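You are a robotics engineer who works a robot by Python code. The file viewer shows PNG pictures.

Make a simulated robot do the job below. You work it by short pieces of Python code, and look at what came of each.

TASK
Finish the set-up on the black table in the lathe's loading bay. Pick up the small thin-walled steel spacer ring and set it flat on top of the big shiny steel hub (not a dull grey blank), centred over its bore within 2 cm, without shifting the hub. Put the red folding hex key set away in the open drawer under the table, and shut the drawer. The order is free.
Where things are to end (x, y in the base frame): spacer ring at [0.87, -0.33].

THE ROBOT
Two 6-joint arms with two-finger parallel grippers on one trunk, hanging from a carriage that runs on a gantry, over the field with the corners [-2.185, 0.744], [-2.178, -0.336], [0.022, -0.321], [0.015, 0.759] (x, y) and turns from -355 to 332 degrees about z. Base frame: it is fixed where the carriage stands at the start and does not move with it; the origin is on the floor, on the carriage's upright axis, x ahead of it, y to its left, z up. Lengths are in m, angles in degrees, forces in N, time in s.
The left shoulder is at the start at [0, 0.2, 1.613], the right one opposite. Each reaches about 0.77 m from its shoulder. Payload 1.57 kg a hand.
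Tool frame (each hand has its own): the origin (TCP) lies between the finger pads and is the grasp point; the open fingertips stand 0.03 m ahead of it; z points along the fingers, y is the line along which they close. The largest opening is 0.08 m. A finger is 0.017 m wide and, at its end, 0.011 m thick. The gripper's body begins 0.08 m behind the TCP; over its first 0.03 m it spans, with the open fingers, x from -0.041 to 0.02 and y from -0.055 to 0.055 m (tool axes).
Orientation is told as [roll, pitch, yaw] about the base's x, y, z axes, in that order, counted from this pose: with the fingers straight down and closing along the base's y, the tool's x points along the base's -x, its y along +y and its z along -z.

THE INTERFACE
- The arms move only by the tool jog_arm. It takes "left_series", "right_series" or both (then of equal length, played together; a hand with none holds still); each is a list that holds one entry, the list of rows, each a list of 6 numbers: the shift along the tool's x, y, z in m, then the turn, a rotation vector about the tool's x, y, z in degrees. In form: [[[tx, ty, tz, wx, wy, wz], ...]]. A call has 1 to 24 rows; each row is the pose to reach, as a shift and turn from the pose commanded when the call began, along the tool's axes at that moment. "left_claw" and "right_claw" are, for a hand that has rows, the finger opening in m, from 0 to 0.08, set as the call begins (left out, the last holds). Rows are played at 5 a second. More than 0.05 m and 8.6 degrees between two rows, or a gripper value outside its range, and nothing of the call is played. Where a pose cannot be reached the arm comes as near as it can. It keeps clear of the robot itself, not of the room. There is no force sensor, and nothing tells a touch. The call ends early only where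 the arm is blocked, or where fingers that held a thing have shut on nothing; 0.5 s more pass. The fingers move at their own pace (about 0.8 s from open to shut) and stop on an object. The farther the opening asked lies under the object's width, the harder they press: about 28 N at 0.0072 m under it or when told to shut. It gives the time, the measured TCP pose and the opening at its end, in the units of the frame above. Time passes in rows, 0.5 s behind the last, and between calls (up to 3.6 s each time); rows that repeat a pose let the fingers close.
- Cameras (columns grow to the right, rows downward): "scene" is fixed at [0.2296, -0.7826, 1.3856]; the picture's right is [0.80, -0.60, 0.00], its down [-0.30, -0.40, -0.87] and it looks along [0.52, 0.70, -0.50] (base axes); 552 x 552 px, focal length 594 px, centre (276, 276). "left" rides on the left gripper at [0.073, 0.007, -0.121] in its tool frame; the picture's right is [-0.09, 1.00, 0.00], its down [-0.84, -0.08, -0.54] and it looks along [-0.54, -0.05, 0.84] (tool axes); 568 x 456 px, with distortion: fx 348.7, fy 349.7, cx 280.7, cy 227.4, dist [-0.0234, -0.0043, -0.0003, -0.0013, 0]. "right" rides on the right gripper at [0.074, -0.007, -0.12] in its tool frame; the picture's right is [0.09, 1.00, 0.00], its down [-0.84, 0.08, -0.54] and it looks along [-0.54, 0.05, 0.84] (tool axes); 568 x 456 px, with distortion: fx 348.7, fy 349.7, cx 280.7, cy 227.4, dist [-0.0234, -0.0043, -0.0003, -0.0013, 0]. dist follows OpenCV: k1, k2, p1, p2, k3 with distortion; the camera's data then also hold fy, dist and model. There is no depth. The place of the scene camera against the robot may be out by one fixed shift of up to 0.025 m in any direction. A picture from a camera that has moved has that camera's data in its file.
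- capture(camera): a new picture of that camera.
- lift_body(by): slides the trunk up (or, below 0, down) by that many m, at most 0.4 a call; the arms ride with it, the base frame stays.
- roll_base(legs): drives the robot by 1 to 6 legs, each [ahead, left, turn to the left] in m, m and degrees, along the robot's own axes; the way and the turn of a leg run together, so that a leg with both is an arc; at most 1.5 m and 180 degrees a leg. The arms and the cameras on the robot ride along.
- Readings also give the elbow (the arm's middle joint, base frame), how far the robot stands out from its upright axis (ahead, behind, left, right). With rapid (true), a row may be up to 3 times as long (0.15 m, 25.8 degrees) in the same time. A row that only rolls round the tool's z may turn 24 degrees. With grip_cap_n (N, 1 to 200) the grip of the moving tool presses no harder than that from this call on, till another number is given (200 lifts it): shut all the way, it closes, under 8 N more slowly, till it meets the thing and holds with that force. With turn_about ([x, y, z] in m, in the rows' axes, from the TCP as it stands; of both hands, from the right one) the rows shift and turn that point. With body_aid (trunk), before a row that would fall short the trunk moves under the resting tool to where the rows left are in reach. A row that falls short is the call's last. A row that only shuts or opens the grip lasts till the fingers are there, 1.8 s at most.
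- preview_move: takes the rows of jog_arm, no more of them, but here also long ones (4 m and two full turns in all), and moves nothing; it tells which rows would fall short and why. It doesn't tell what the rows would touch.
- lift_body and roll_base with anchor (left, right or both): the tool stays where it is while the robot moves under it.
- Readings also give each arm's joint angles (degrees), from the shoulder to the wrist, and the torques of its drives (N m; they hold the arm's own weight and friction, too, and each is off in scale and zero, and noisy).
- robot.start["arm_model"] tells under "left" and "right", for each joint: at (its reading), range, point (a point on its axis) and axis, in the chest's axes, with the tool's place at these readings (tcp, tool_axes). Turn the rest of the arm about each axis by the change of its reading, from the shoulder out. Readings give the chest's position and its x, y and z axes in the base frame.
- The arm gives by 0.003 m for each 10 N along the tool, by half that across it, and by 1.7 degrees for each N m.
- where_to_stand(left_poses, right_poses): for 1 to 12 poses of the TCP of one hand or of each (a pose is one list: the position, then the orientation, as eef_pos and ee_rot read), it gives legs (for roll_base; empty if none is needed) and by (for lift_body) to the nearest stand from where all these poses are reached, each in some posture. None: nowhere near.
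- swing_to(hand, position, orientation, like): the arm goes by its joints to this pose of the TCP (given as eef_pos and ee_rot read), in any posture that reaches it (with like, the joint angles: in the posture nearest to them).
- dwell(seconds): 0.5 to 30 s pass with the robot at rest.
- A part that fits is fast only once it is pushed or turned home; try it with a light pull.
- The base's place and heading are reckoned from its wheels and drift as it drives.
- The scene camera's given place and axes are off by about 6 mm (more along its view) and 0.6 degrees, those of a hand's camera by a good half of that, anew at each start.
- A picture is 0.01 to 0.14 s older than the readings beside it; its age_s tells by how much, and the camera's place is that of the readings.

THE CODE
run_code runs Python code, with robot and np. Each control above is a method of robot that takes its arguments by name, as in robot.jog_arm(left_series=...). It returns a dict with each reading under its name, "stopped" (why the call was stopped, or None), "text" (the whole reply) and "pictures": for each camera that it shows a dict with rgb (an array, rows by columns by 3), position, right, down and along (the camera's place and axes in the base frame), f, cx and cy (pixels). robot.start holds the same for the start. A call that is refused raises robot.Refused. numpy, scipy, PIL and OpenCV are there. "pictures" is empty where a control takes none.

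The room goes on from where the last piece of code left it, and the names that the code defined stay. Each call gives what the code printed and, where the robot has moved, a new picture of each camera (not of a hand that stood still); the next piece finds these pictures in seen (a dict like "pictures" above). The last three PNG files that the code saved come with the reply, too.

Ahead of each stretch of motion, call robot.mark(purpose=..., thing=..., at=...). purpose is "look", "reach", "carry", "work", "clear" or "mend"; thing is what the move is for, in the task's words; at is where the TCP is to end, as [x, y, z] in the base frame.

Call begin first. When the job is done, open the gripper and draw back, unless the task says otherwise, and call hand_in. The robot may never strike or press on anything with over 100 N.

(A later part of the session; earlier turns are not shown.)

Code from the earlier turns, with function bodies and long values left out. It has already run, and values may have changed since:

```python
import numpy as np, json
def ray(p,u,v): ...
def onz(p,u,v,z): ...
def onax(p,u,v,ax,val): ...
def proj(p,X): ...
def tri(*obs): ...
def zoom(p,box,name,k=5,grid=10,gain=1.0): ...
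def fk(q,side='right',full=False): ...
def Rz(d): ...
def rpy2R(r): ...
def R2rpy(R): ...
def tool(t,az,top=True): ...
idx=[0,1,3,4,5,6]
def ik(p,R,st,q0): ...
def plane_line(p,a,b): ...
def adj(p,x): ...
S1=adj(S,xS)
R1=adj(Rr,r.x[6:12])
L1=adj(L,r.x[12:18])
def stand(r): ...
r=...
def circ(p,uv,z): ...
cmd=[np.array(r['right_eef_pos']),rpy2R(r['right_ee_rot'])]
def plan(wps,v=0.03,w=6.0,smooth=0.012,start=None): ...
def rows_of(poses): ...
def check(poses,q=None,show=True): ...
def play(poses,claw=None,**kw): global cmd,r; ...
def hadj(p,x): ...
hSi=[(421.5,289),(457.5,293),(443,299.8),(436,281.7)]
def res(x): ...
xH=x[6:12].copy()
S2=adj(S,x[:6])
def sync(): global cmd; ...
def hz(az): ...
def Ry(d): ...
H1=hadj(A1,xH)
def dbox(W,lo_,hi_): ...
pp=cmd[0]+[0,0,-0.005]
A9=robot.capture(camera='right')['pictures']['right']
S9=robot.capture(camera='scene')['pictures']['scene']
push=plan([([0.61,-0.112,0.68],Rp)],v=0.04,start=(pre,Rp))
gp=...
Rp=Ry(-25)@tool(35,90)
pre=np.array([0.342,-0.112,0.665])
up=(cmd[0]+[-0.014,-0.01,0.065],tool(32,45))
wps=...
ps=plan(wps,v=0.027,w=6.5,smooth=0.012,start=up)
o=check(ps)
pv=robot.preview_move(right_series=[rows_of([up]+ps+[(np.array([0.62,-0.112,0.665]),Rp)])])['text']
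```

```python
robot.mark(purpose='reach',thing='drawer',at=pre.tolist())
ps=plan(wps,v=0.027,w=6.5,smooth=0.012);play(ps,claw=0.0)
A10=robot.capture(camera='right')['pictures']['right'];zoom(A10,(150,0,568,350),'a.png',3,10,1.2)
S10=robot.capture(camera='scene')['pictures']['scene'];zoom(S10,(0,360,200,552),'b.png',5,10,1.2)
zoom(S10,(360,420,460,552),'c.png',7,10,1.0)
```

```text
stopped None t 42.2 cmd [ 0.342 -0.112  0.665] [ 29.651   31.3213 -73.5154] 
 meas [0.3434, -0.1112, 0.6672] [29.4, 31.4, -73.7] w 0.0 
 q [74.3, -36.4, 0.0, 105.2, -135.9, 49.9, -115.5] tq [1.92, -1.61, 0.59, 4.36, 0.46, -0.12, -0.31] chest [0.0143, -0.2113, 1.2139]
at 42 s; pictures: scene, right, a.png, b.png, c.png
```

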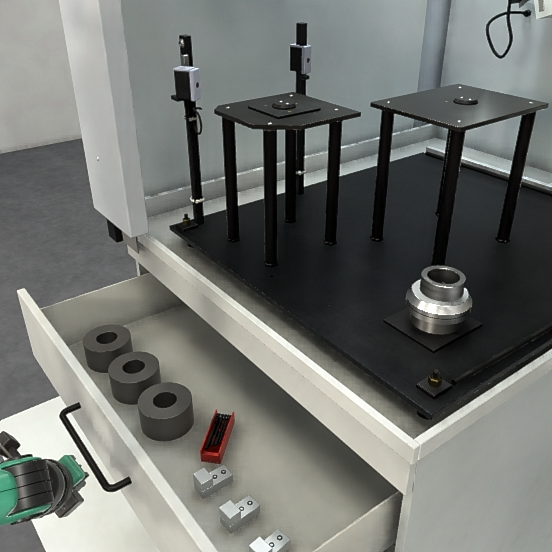

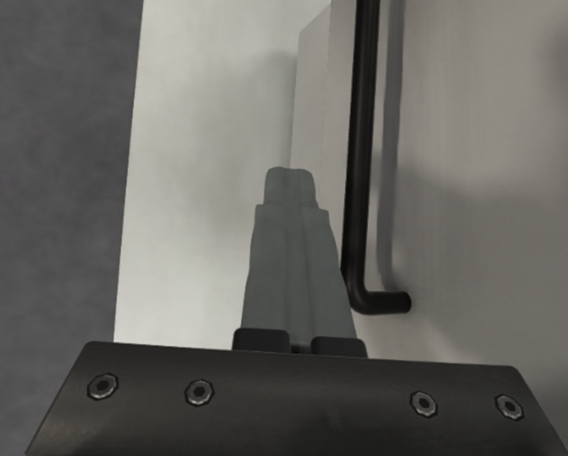

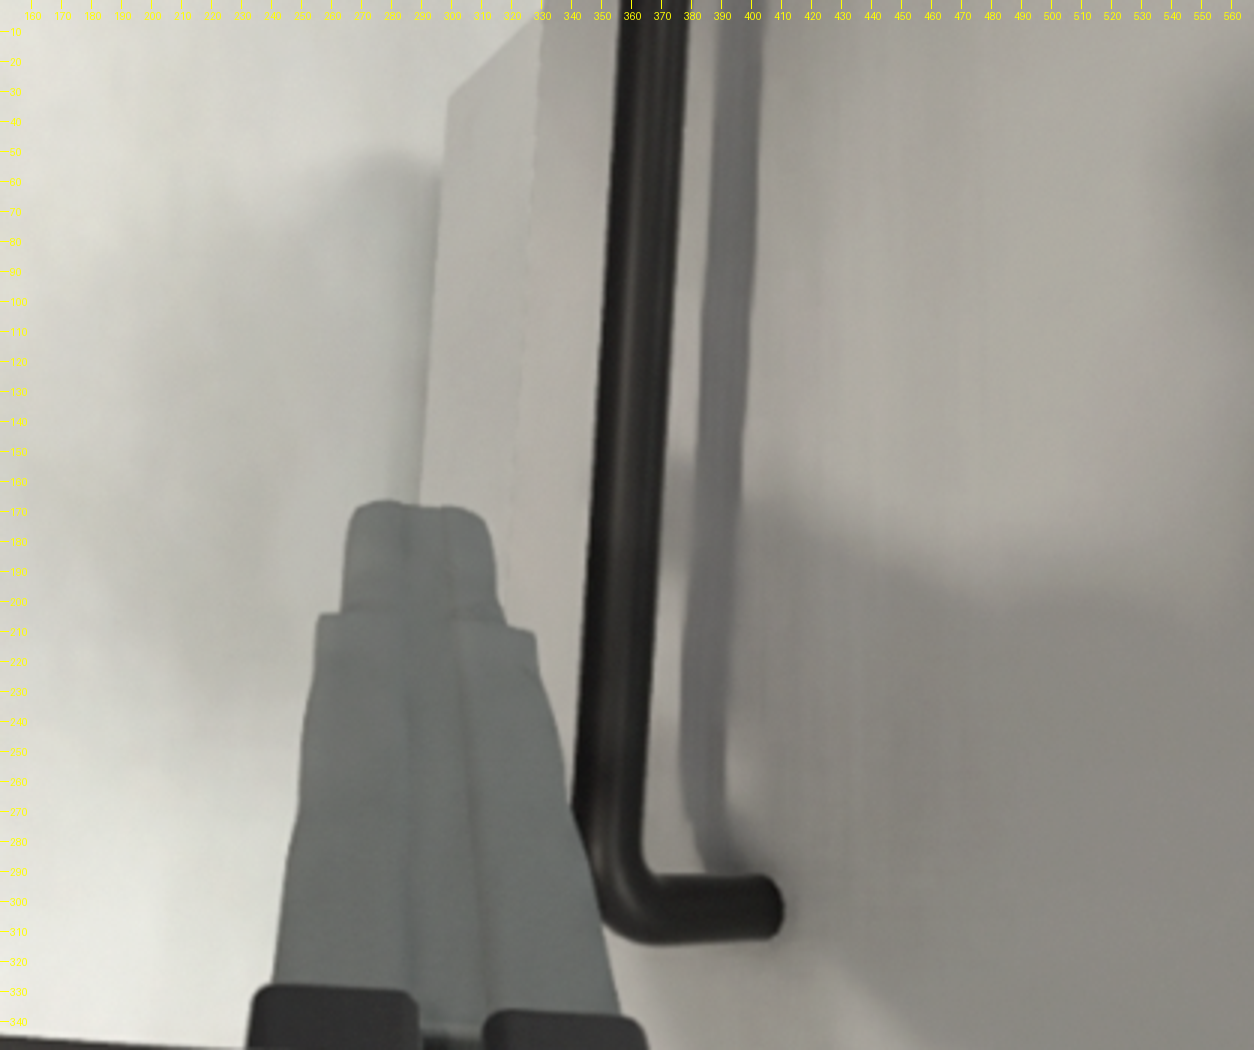

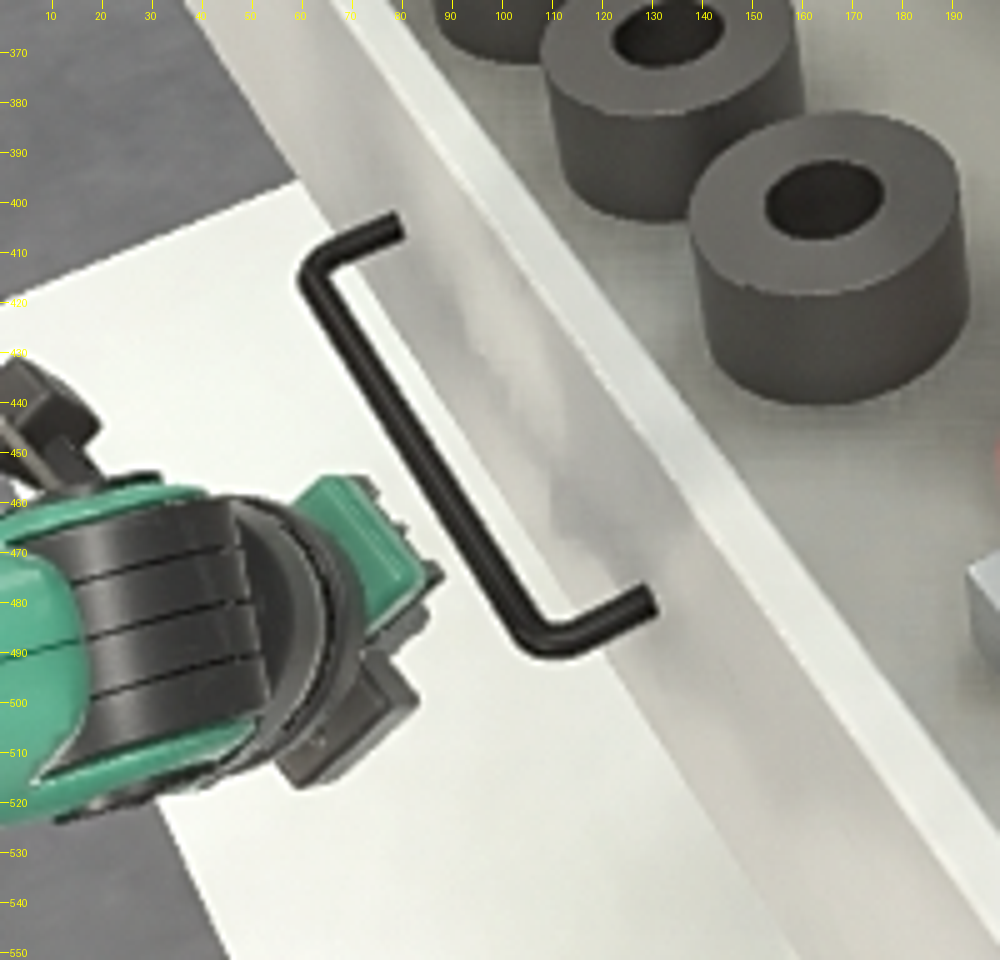

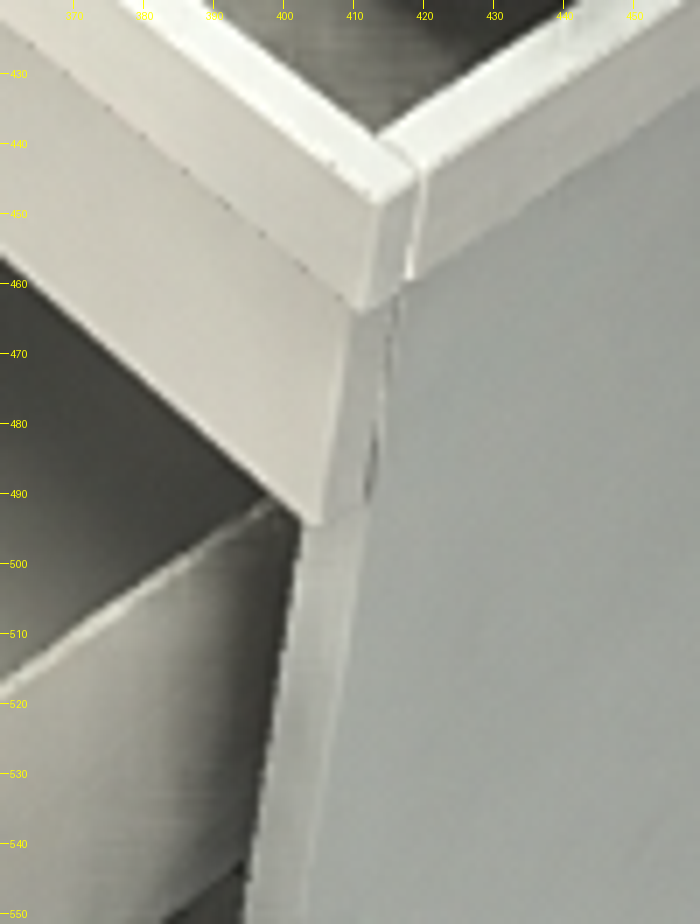

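```python
H10=hadj(A10,xH)
foot,e=tri((H10,404,302),(S2,129.5,479.5));print(foot,e)
bar=onz(H10,359,150,foot[2]);print(bar,onz(H10,367,5,foot[2]),onz(H10,352,270,foot[2]))
print('fascia bottom',[(x,onax(H1,300,256.5,0,x)[2],onax(S2,405,494.5,0,x)) for x in(0.655,0.66,0.665,0.67,0.675)])
xc=bar[0]-0.0055/np.cos(np.radians(25))-0.0115/np.cos(np.radians(25))-(0.665-foot[2])*np.tan(np.radians(25))
travel=0.66-foot[0];print('contact',xc,'travel',travel)
sync()
end=np.array([xc+travel-0.008,-0.111,min(0.665,foot[2]+0.004)])
if abs(foot[2]-0.662)<0.01 and 0.58<end[0]<0.615:
    robot.mark(purpose='work',thing='drawer',at=(end+[0.008,0,0]).tolist())
    xs=[0.008,0.008,0.006,0.006,0.008,0.011]+[0.015]*12+[0.012,0.009,0.006,0.004]
    xs=np.cumsum(xs);xs=xs/xs[-1]*(end[0]-cmd[0][0])
    ps=[(np.array([cmd[0][0]+x,end[1],end[2]]),Rp) for x in xs]
    play(ps)
    A11=robot.capture(camera='right')['pictures']['right'];zoom(A11,(150,0,568,350),'a.png',3,10,1.2)
    S11=robot.capture(camera='scene')['pictures']['scene'];zoom(S11,(360,420,460,552),'c.png',7,10,1.0)
```

```text
[ 0.4204 -0.1478  0.6604] [0.001, 0.001]
[ 0.3825 -0.0756  0.6604] [ 0.3817 -0.0042  0.6604] [ 0.3833 -0.1325  0.6604]
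fascia bottom [(0.655, np.float64(0.8191271304227852), array([ 0.655 , -0.4798,  0.7805])), (0.66, np.float64(0.7995469733837204), array([ 0.66  , -0.4762,  0.7734])), (0.665, np.float64(0.7799668163446556), array([ 0.665 , -0.4725,  0.7664])), (0.67, np.float64(0.7603866593055907), array([ 0.67  , -0.4688,  0.7593])), (0.675, np.float64(0.7408065022665258), array([ 0.675 , -0.4652,  0.7522]))]
contact 0.36159071379109226 travel 0.23960000000000004
stopped None t 46.9 cmd [ 0.5932 -0.111   0.6644] [ 29.651   31.3213 -73.5154] 
 meas [0.5879, -0.1095, 0.6603] [28.5, 31.3, -73.7] w 0.0 
 q [79.0, 9.8, 0.0, 65.5, -138.5, 58.3, -114.0] tq [3.25, 12.12, 0.59, 7.44, 0.78, -1.76, -0.21] chest [0.0133, -0.2116, 1.2131]
at 47 s; pictures: scene, right, a.png, c.png
```

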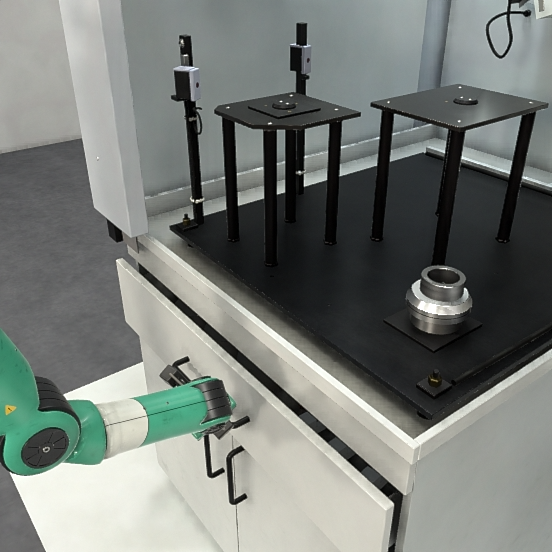

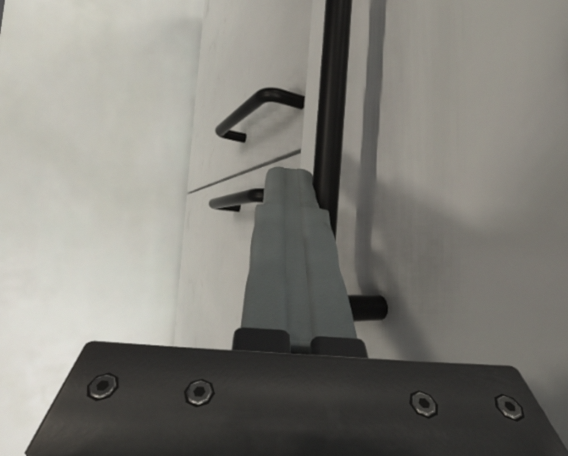

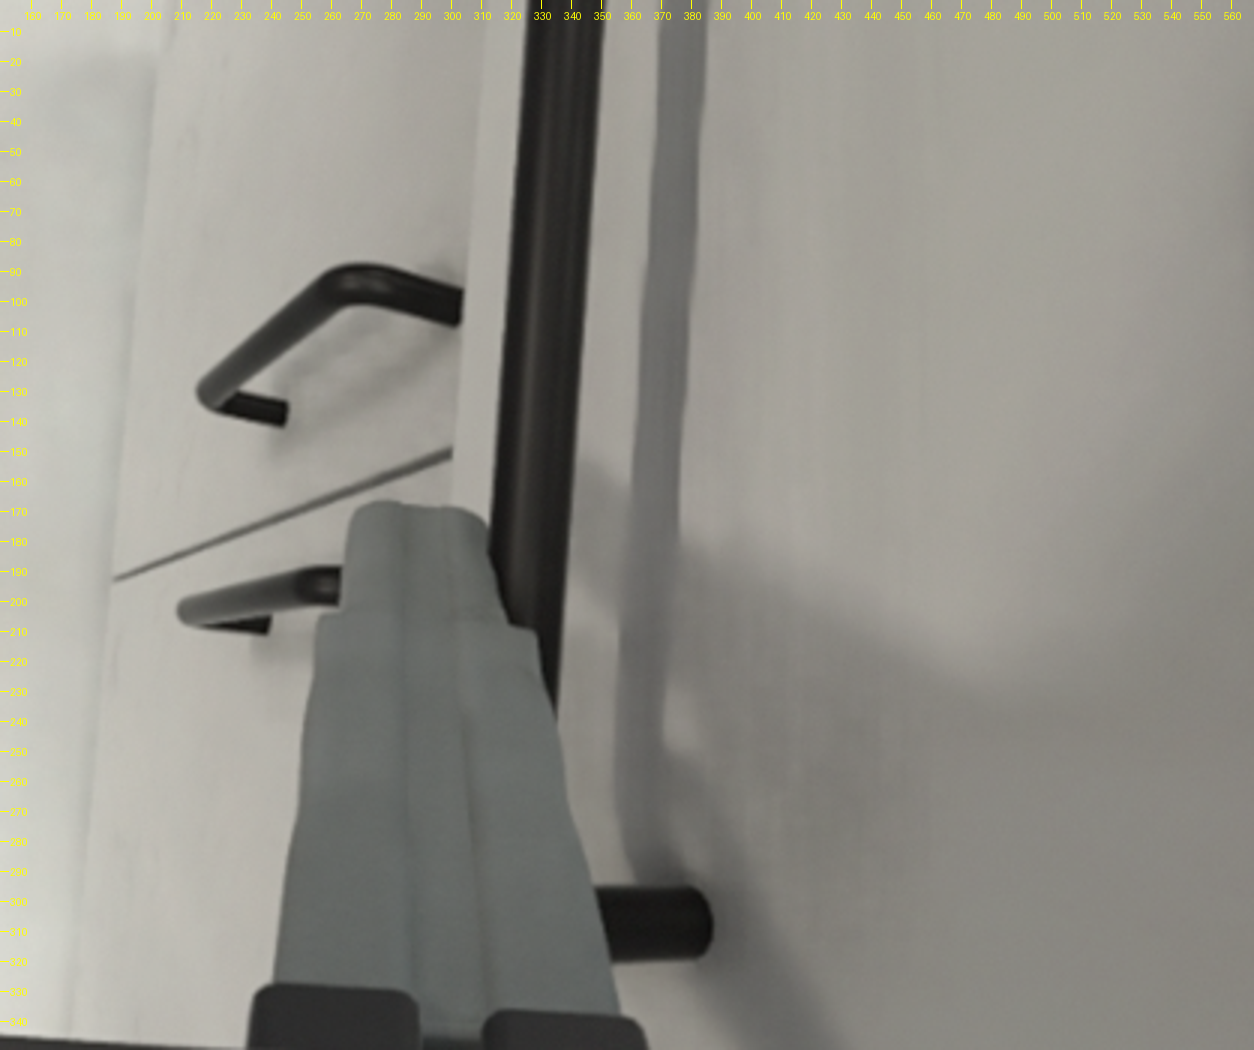

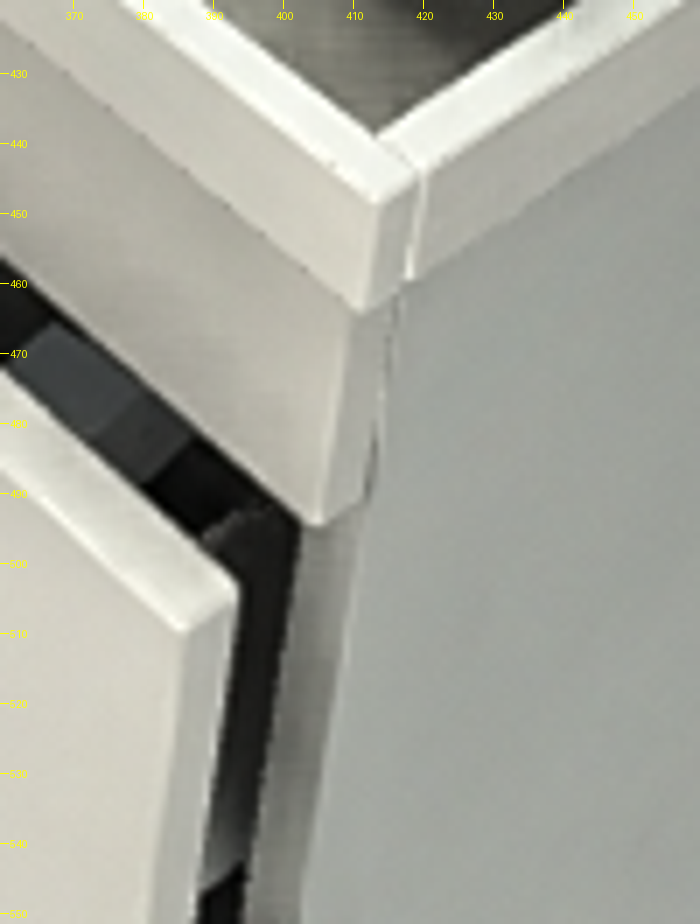

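```python
H11=hadj(A11,xH)
f2=onz(H11,380,307,0.6604);print('foot',f2, tri((H11,380,307),(S2,248,419)))
print('outer corner',onax(S2,385.8,509.7,0,f2[0]),'inner',onz(S2,393.4,503.3,onax(S2,385.8,509.7,0,f2[0])[2]))
yy=onax(S2,385.8,509.7,0,f2[0])[1]
for dy in(0,-0.003): print('fascia',onax(S2,404.7,494.7,1,yy+dy),'carcass',onax(S2,411.7,490.7,1,yy+dy),onax(S2,402.8,550,1,yy+dy))
print('door handle foot',tri((H11,243,137.5),(S2,223,470)),tri((H11,237,207),(S2,246,496)))
def jac(q):
    T0,_=fk(q);J=[]
    for i in idx:
        q2=np.array(q,float);q2[i]+=0.01;J.append((fk(q2)[0]-T0)/np.radians(0.01))
    return Rz(80.2)@np.array(J).T
print(jac(r['right_joint angles']))
zoom(S11,(150,340,280,520),'b.png',5,10,1.0)
```

```text
foot [ 0.6384 -0.1471  0.6604] (array([ 0.6398, -0.147 ,  0.6604]), [0.001, 0.001])
outer corner [ 0.6384 -0.4667  0.7514] inner [ 0.6533 -0.4655  0.7514]
fascia [ 0.6724 -0.4667  0.7551] carcass [ 0.6859 -0.4667  0.7532] [ 0.6875 -0.4667  0.63  ]
fascia [ 0.6683 -0.4697  0.7609] carcass [ 0.6817 -0.4697  0.759 ] [ 0.6832 -0.4697  0.637 ]
door handle foot (array([ 0.6612, -0.0036,  0.3928]), [0.0028, 0.0028]) (array([ 0.6639, -0.0863,  0.3884]), [0.0037, 0.0037])
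[[ 0.1348  0.5532  0.2605  0.0292 -0.2092  0.    ]
 [-0.3787  0.0116  0.0055  0.144   0.074  -0.    ]
 [ 0.      0.3815  0.2969  0.1227 -0.0371 -0.    ]]
at 47 s; pictures: b.png
```

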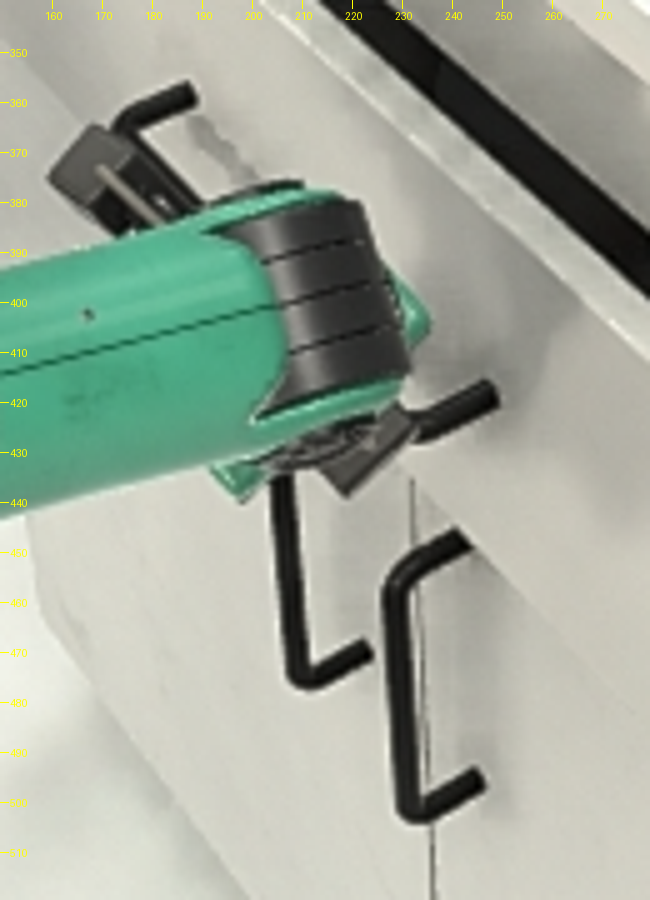

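```python
xs=np.cumsum([0.005,0.008,0.008,0.006,0.004,0.003,0.002])
robot.mark(purpose='work',thing='drawer',at=(cmd[0]+[xs[-1],0,0]).tolist())
play([(cmd[0]+[x,0,0],Rp) for x in xs])
A12=robot.capture(camera='right')['pictures']['right'];zoom(A12,(150,0,568,350),'a.png',3,10,1.2)
S12=robot.capture(camera='scene')['pictures']['scene'];zoom(S12,(360,420,460,552),'c.png',7,10,1.0)
```

```text
stopped None t 48.6 cmd [ 0.6292 -0.111   0.6644] [ 29.651   31.3213 -73.5154] 
 meas [0.6166, -0.1102, 0.6594] [28.3, 31.7, -73.7] w 0.0 
 q [79.2, 17.6, 0.0, 54.1, -136.8, 56.3, -117.1] tq [4.9, 18.34, 0.55, 8.64, 0.41, -4.21, -0.16] chest [0.0127, -0.2102, 1.2138]
at 49 s; pictures: scene, right, left, a.png, c.png
```

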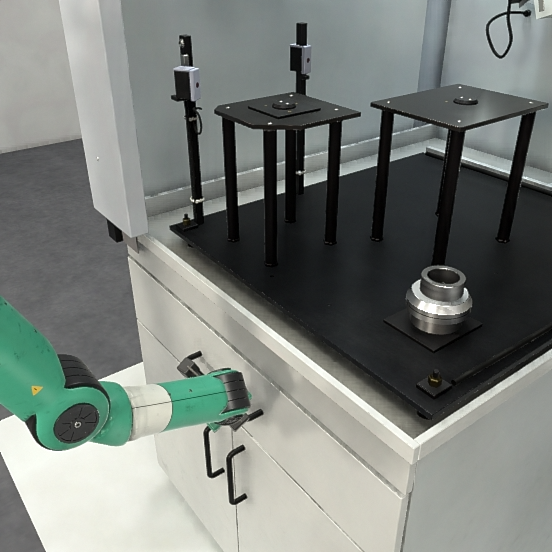

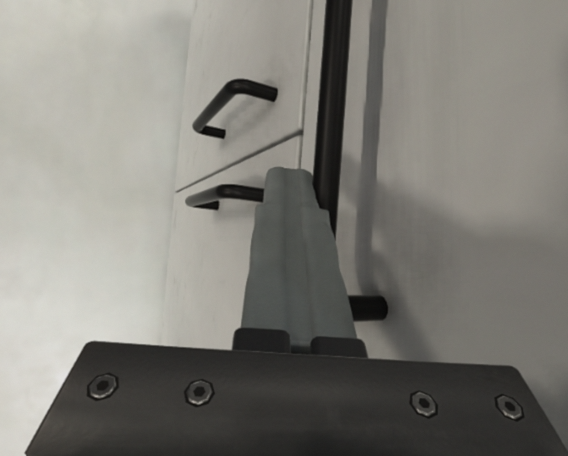

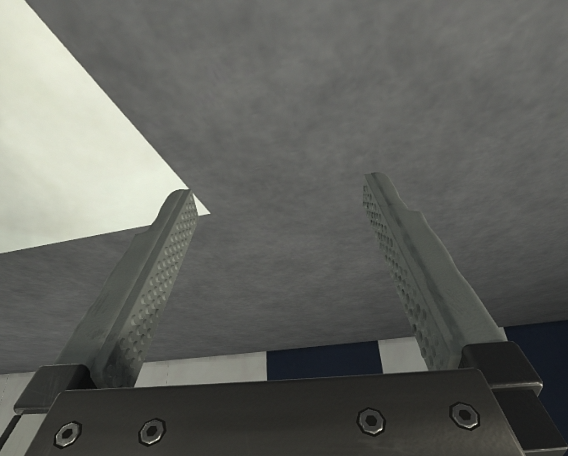

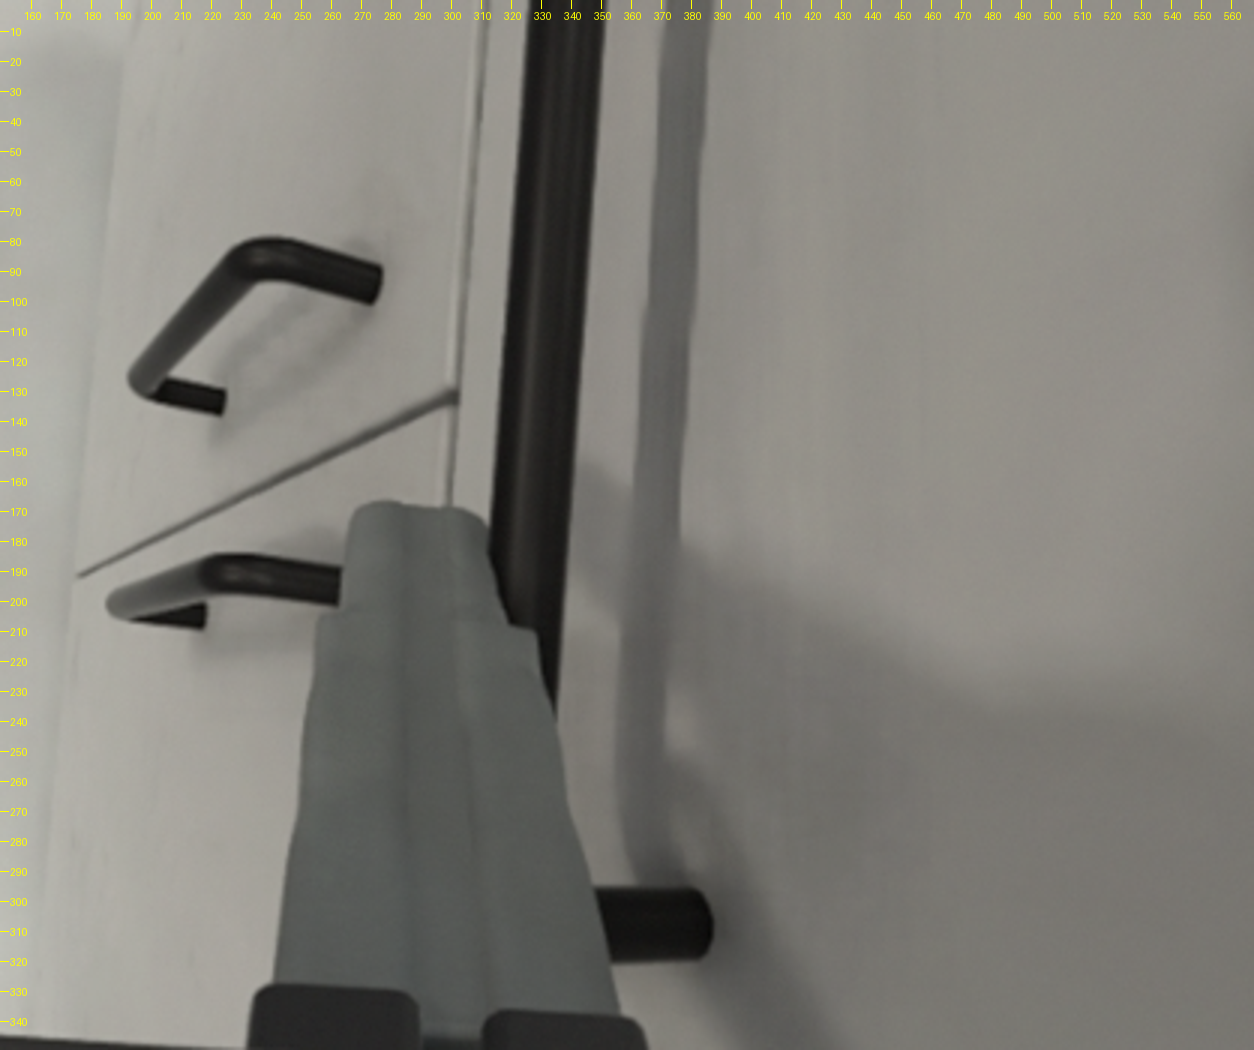

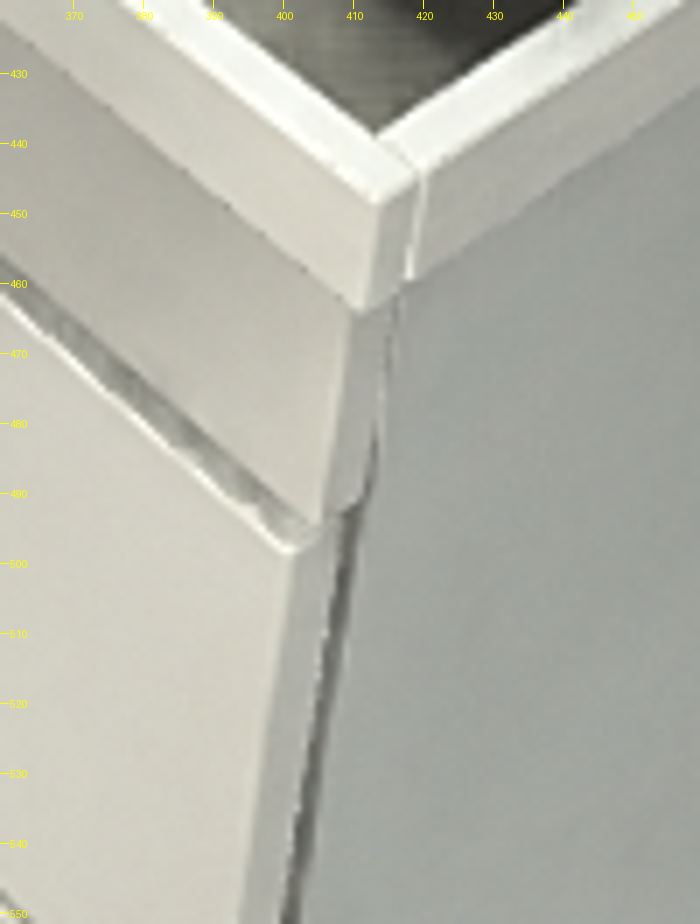

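```python
acc=np.mean([robot.capture(camera='scene')['pictures']['scene']['rgb'].astype(float) for _ in range(3)],0).astype(np.uint8)
Sx=dict(S12,rgb=acc)
zoom(Sx,(110,230,190,350),'a.png',8,10);zoom(Sx,(210,410,420,552),'b.png',5,10)
```

```text
at 49 s; pictures: a.png, b.png
```

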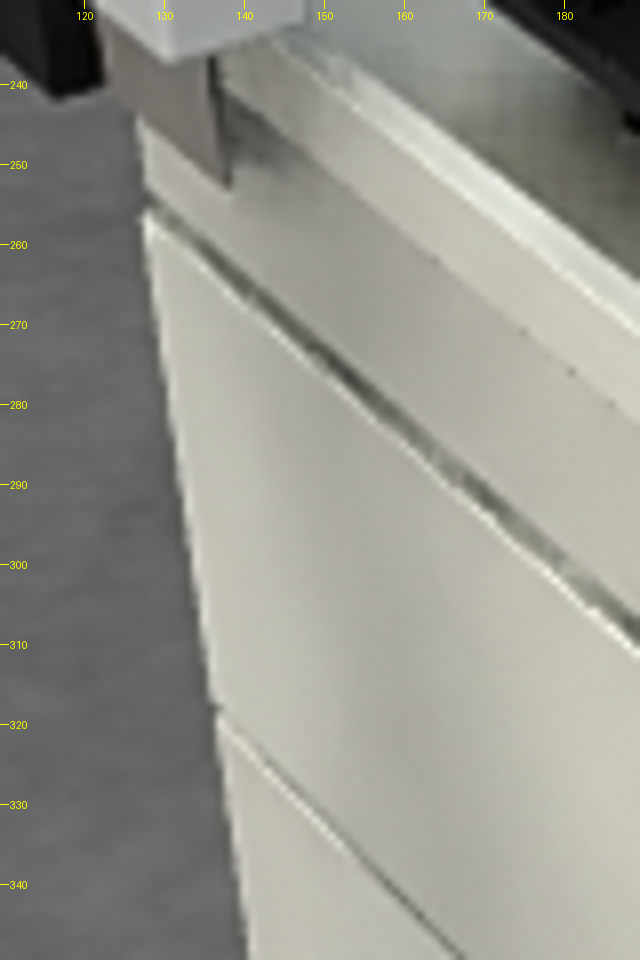

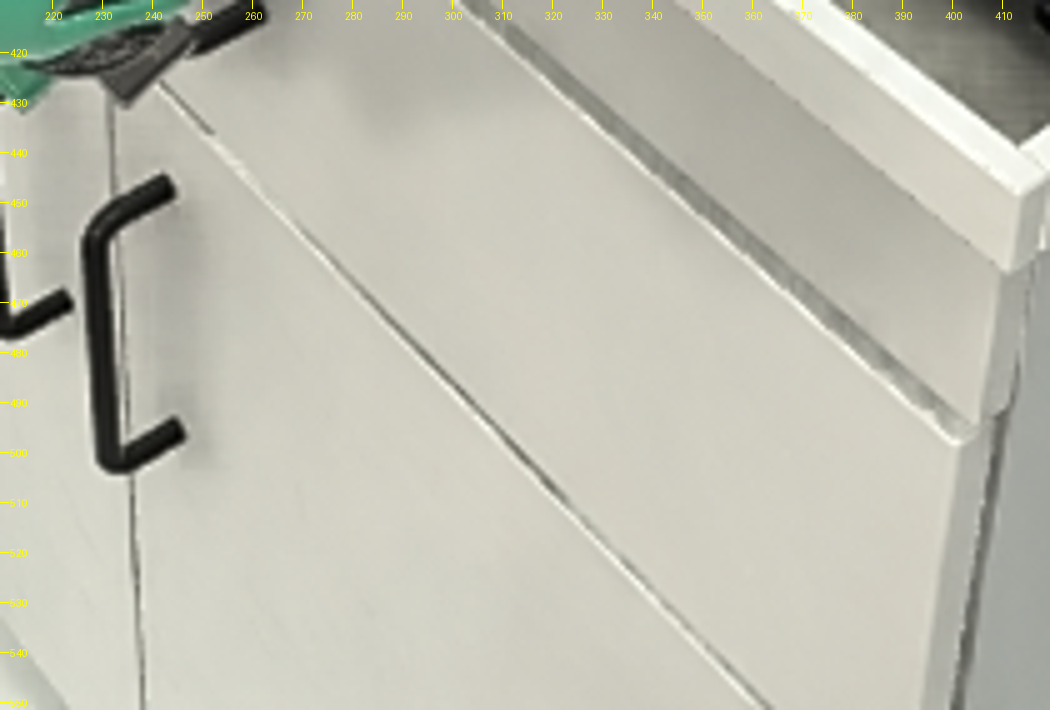

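```python
end=cmd[0]+[-0.15,0,0.05]
robot.mark(purpose='clear',thing='drawer',at=end.tolist())
ps=[(cmd[0]+[-x,0,z],Rp) for x,z in[(0.028,0),(0.058,0.006),(0.088,0.018),(0.116,0.032),(0.138,0.044),(0.15,0.05)]]
play(ps,claw=0.08)
S13=robot.capture(camera='scene')['pictures']['scene'];zoom(S13,(360,420,460,552),'c.png',7,10,1.0);zoom(S13,(370,250,500,360),'a.png',8,10,1.3)
print('ring',circ(S2,[(427,273.5),(459,277.5),(446,283.5),(440,268)],0.954),'hub',circ(S2,hSi,0.929))
```

```text
stopped None t 50.4 cmd [ 0.4792 -0.111   0.7144] [ 29.651   31.3213 -73.5154] 
 meas [0.4803, -0.1118, 0.7134] [29.5, 31.4, -73.5] w 0.0801 
 q [78.9, -14.6, 0.0, 105.1, -142.9, 69.6, -103.5] tq [2.02, 2.83, 0.57, 4.74, 0.54, -0.24, -0.32] chest [0.0144, -0.2102, 1.2145]
ring (array([ 0.8666, -0.3321]), np.float64(0.0227), np.float64(0.0)) hub (array([ 0.8646, -0.3315]), np.float64(0.0258), np.float64(0.0001))
at 50 s; pictures: scene, right, left, c.png, a.png
```

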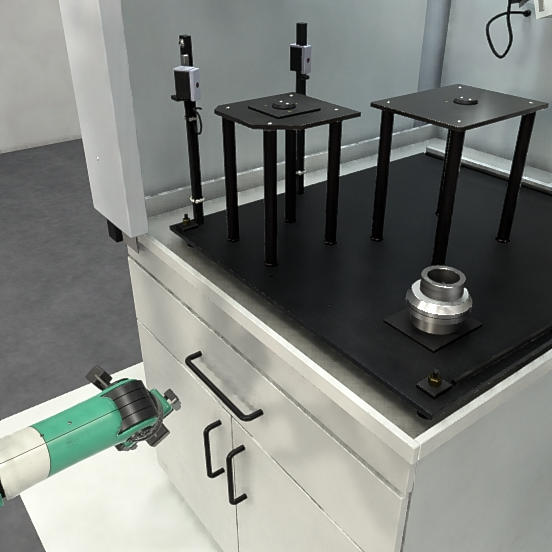

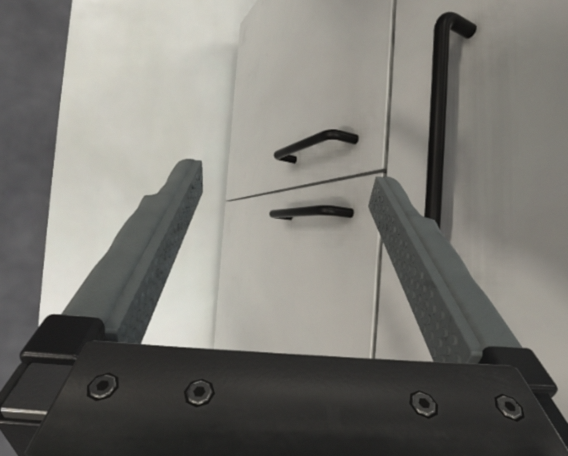

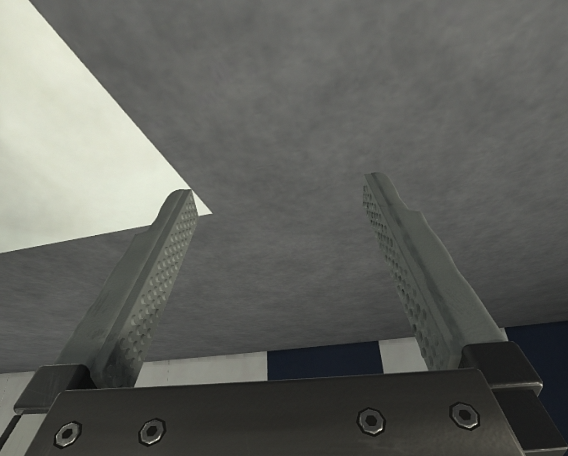

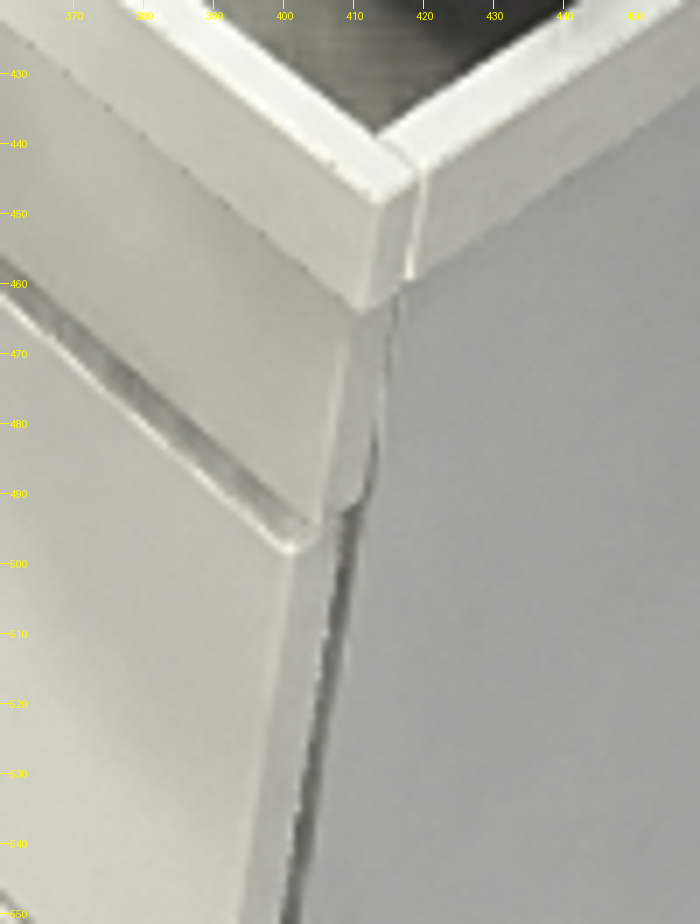

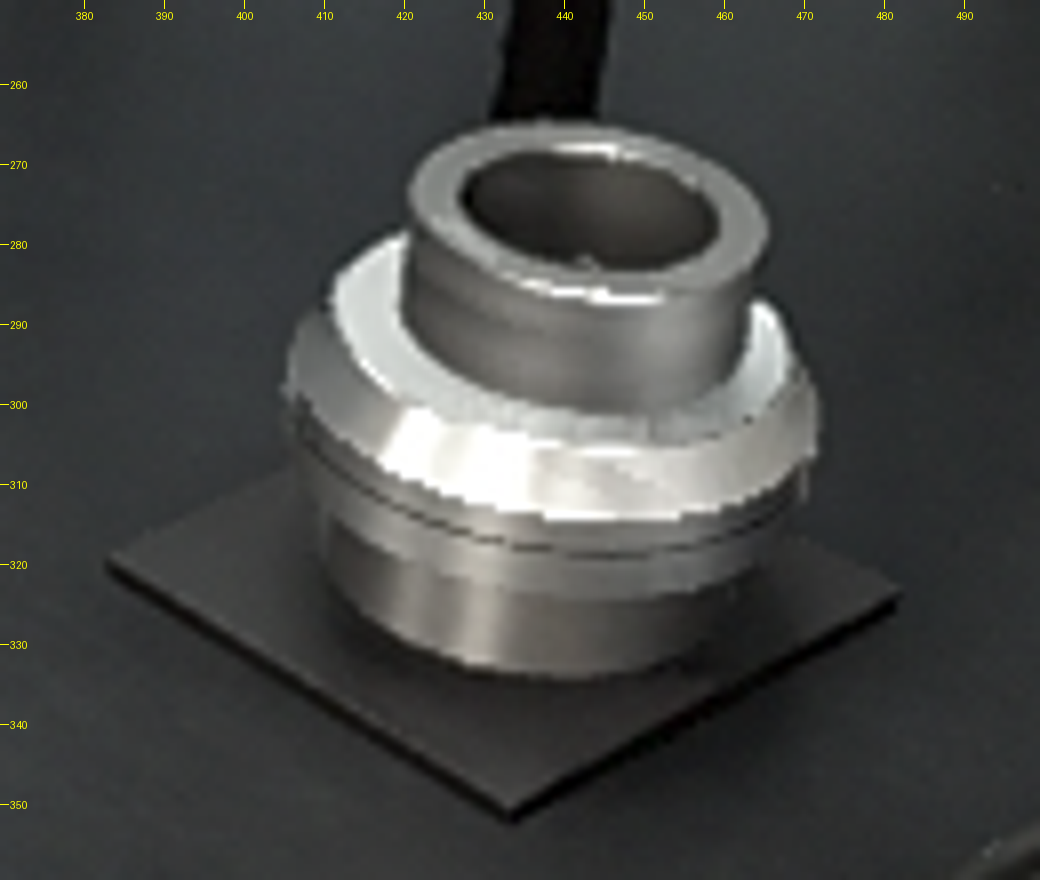

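Request:
hand_in()

```text
Handed in.
```

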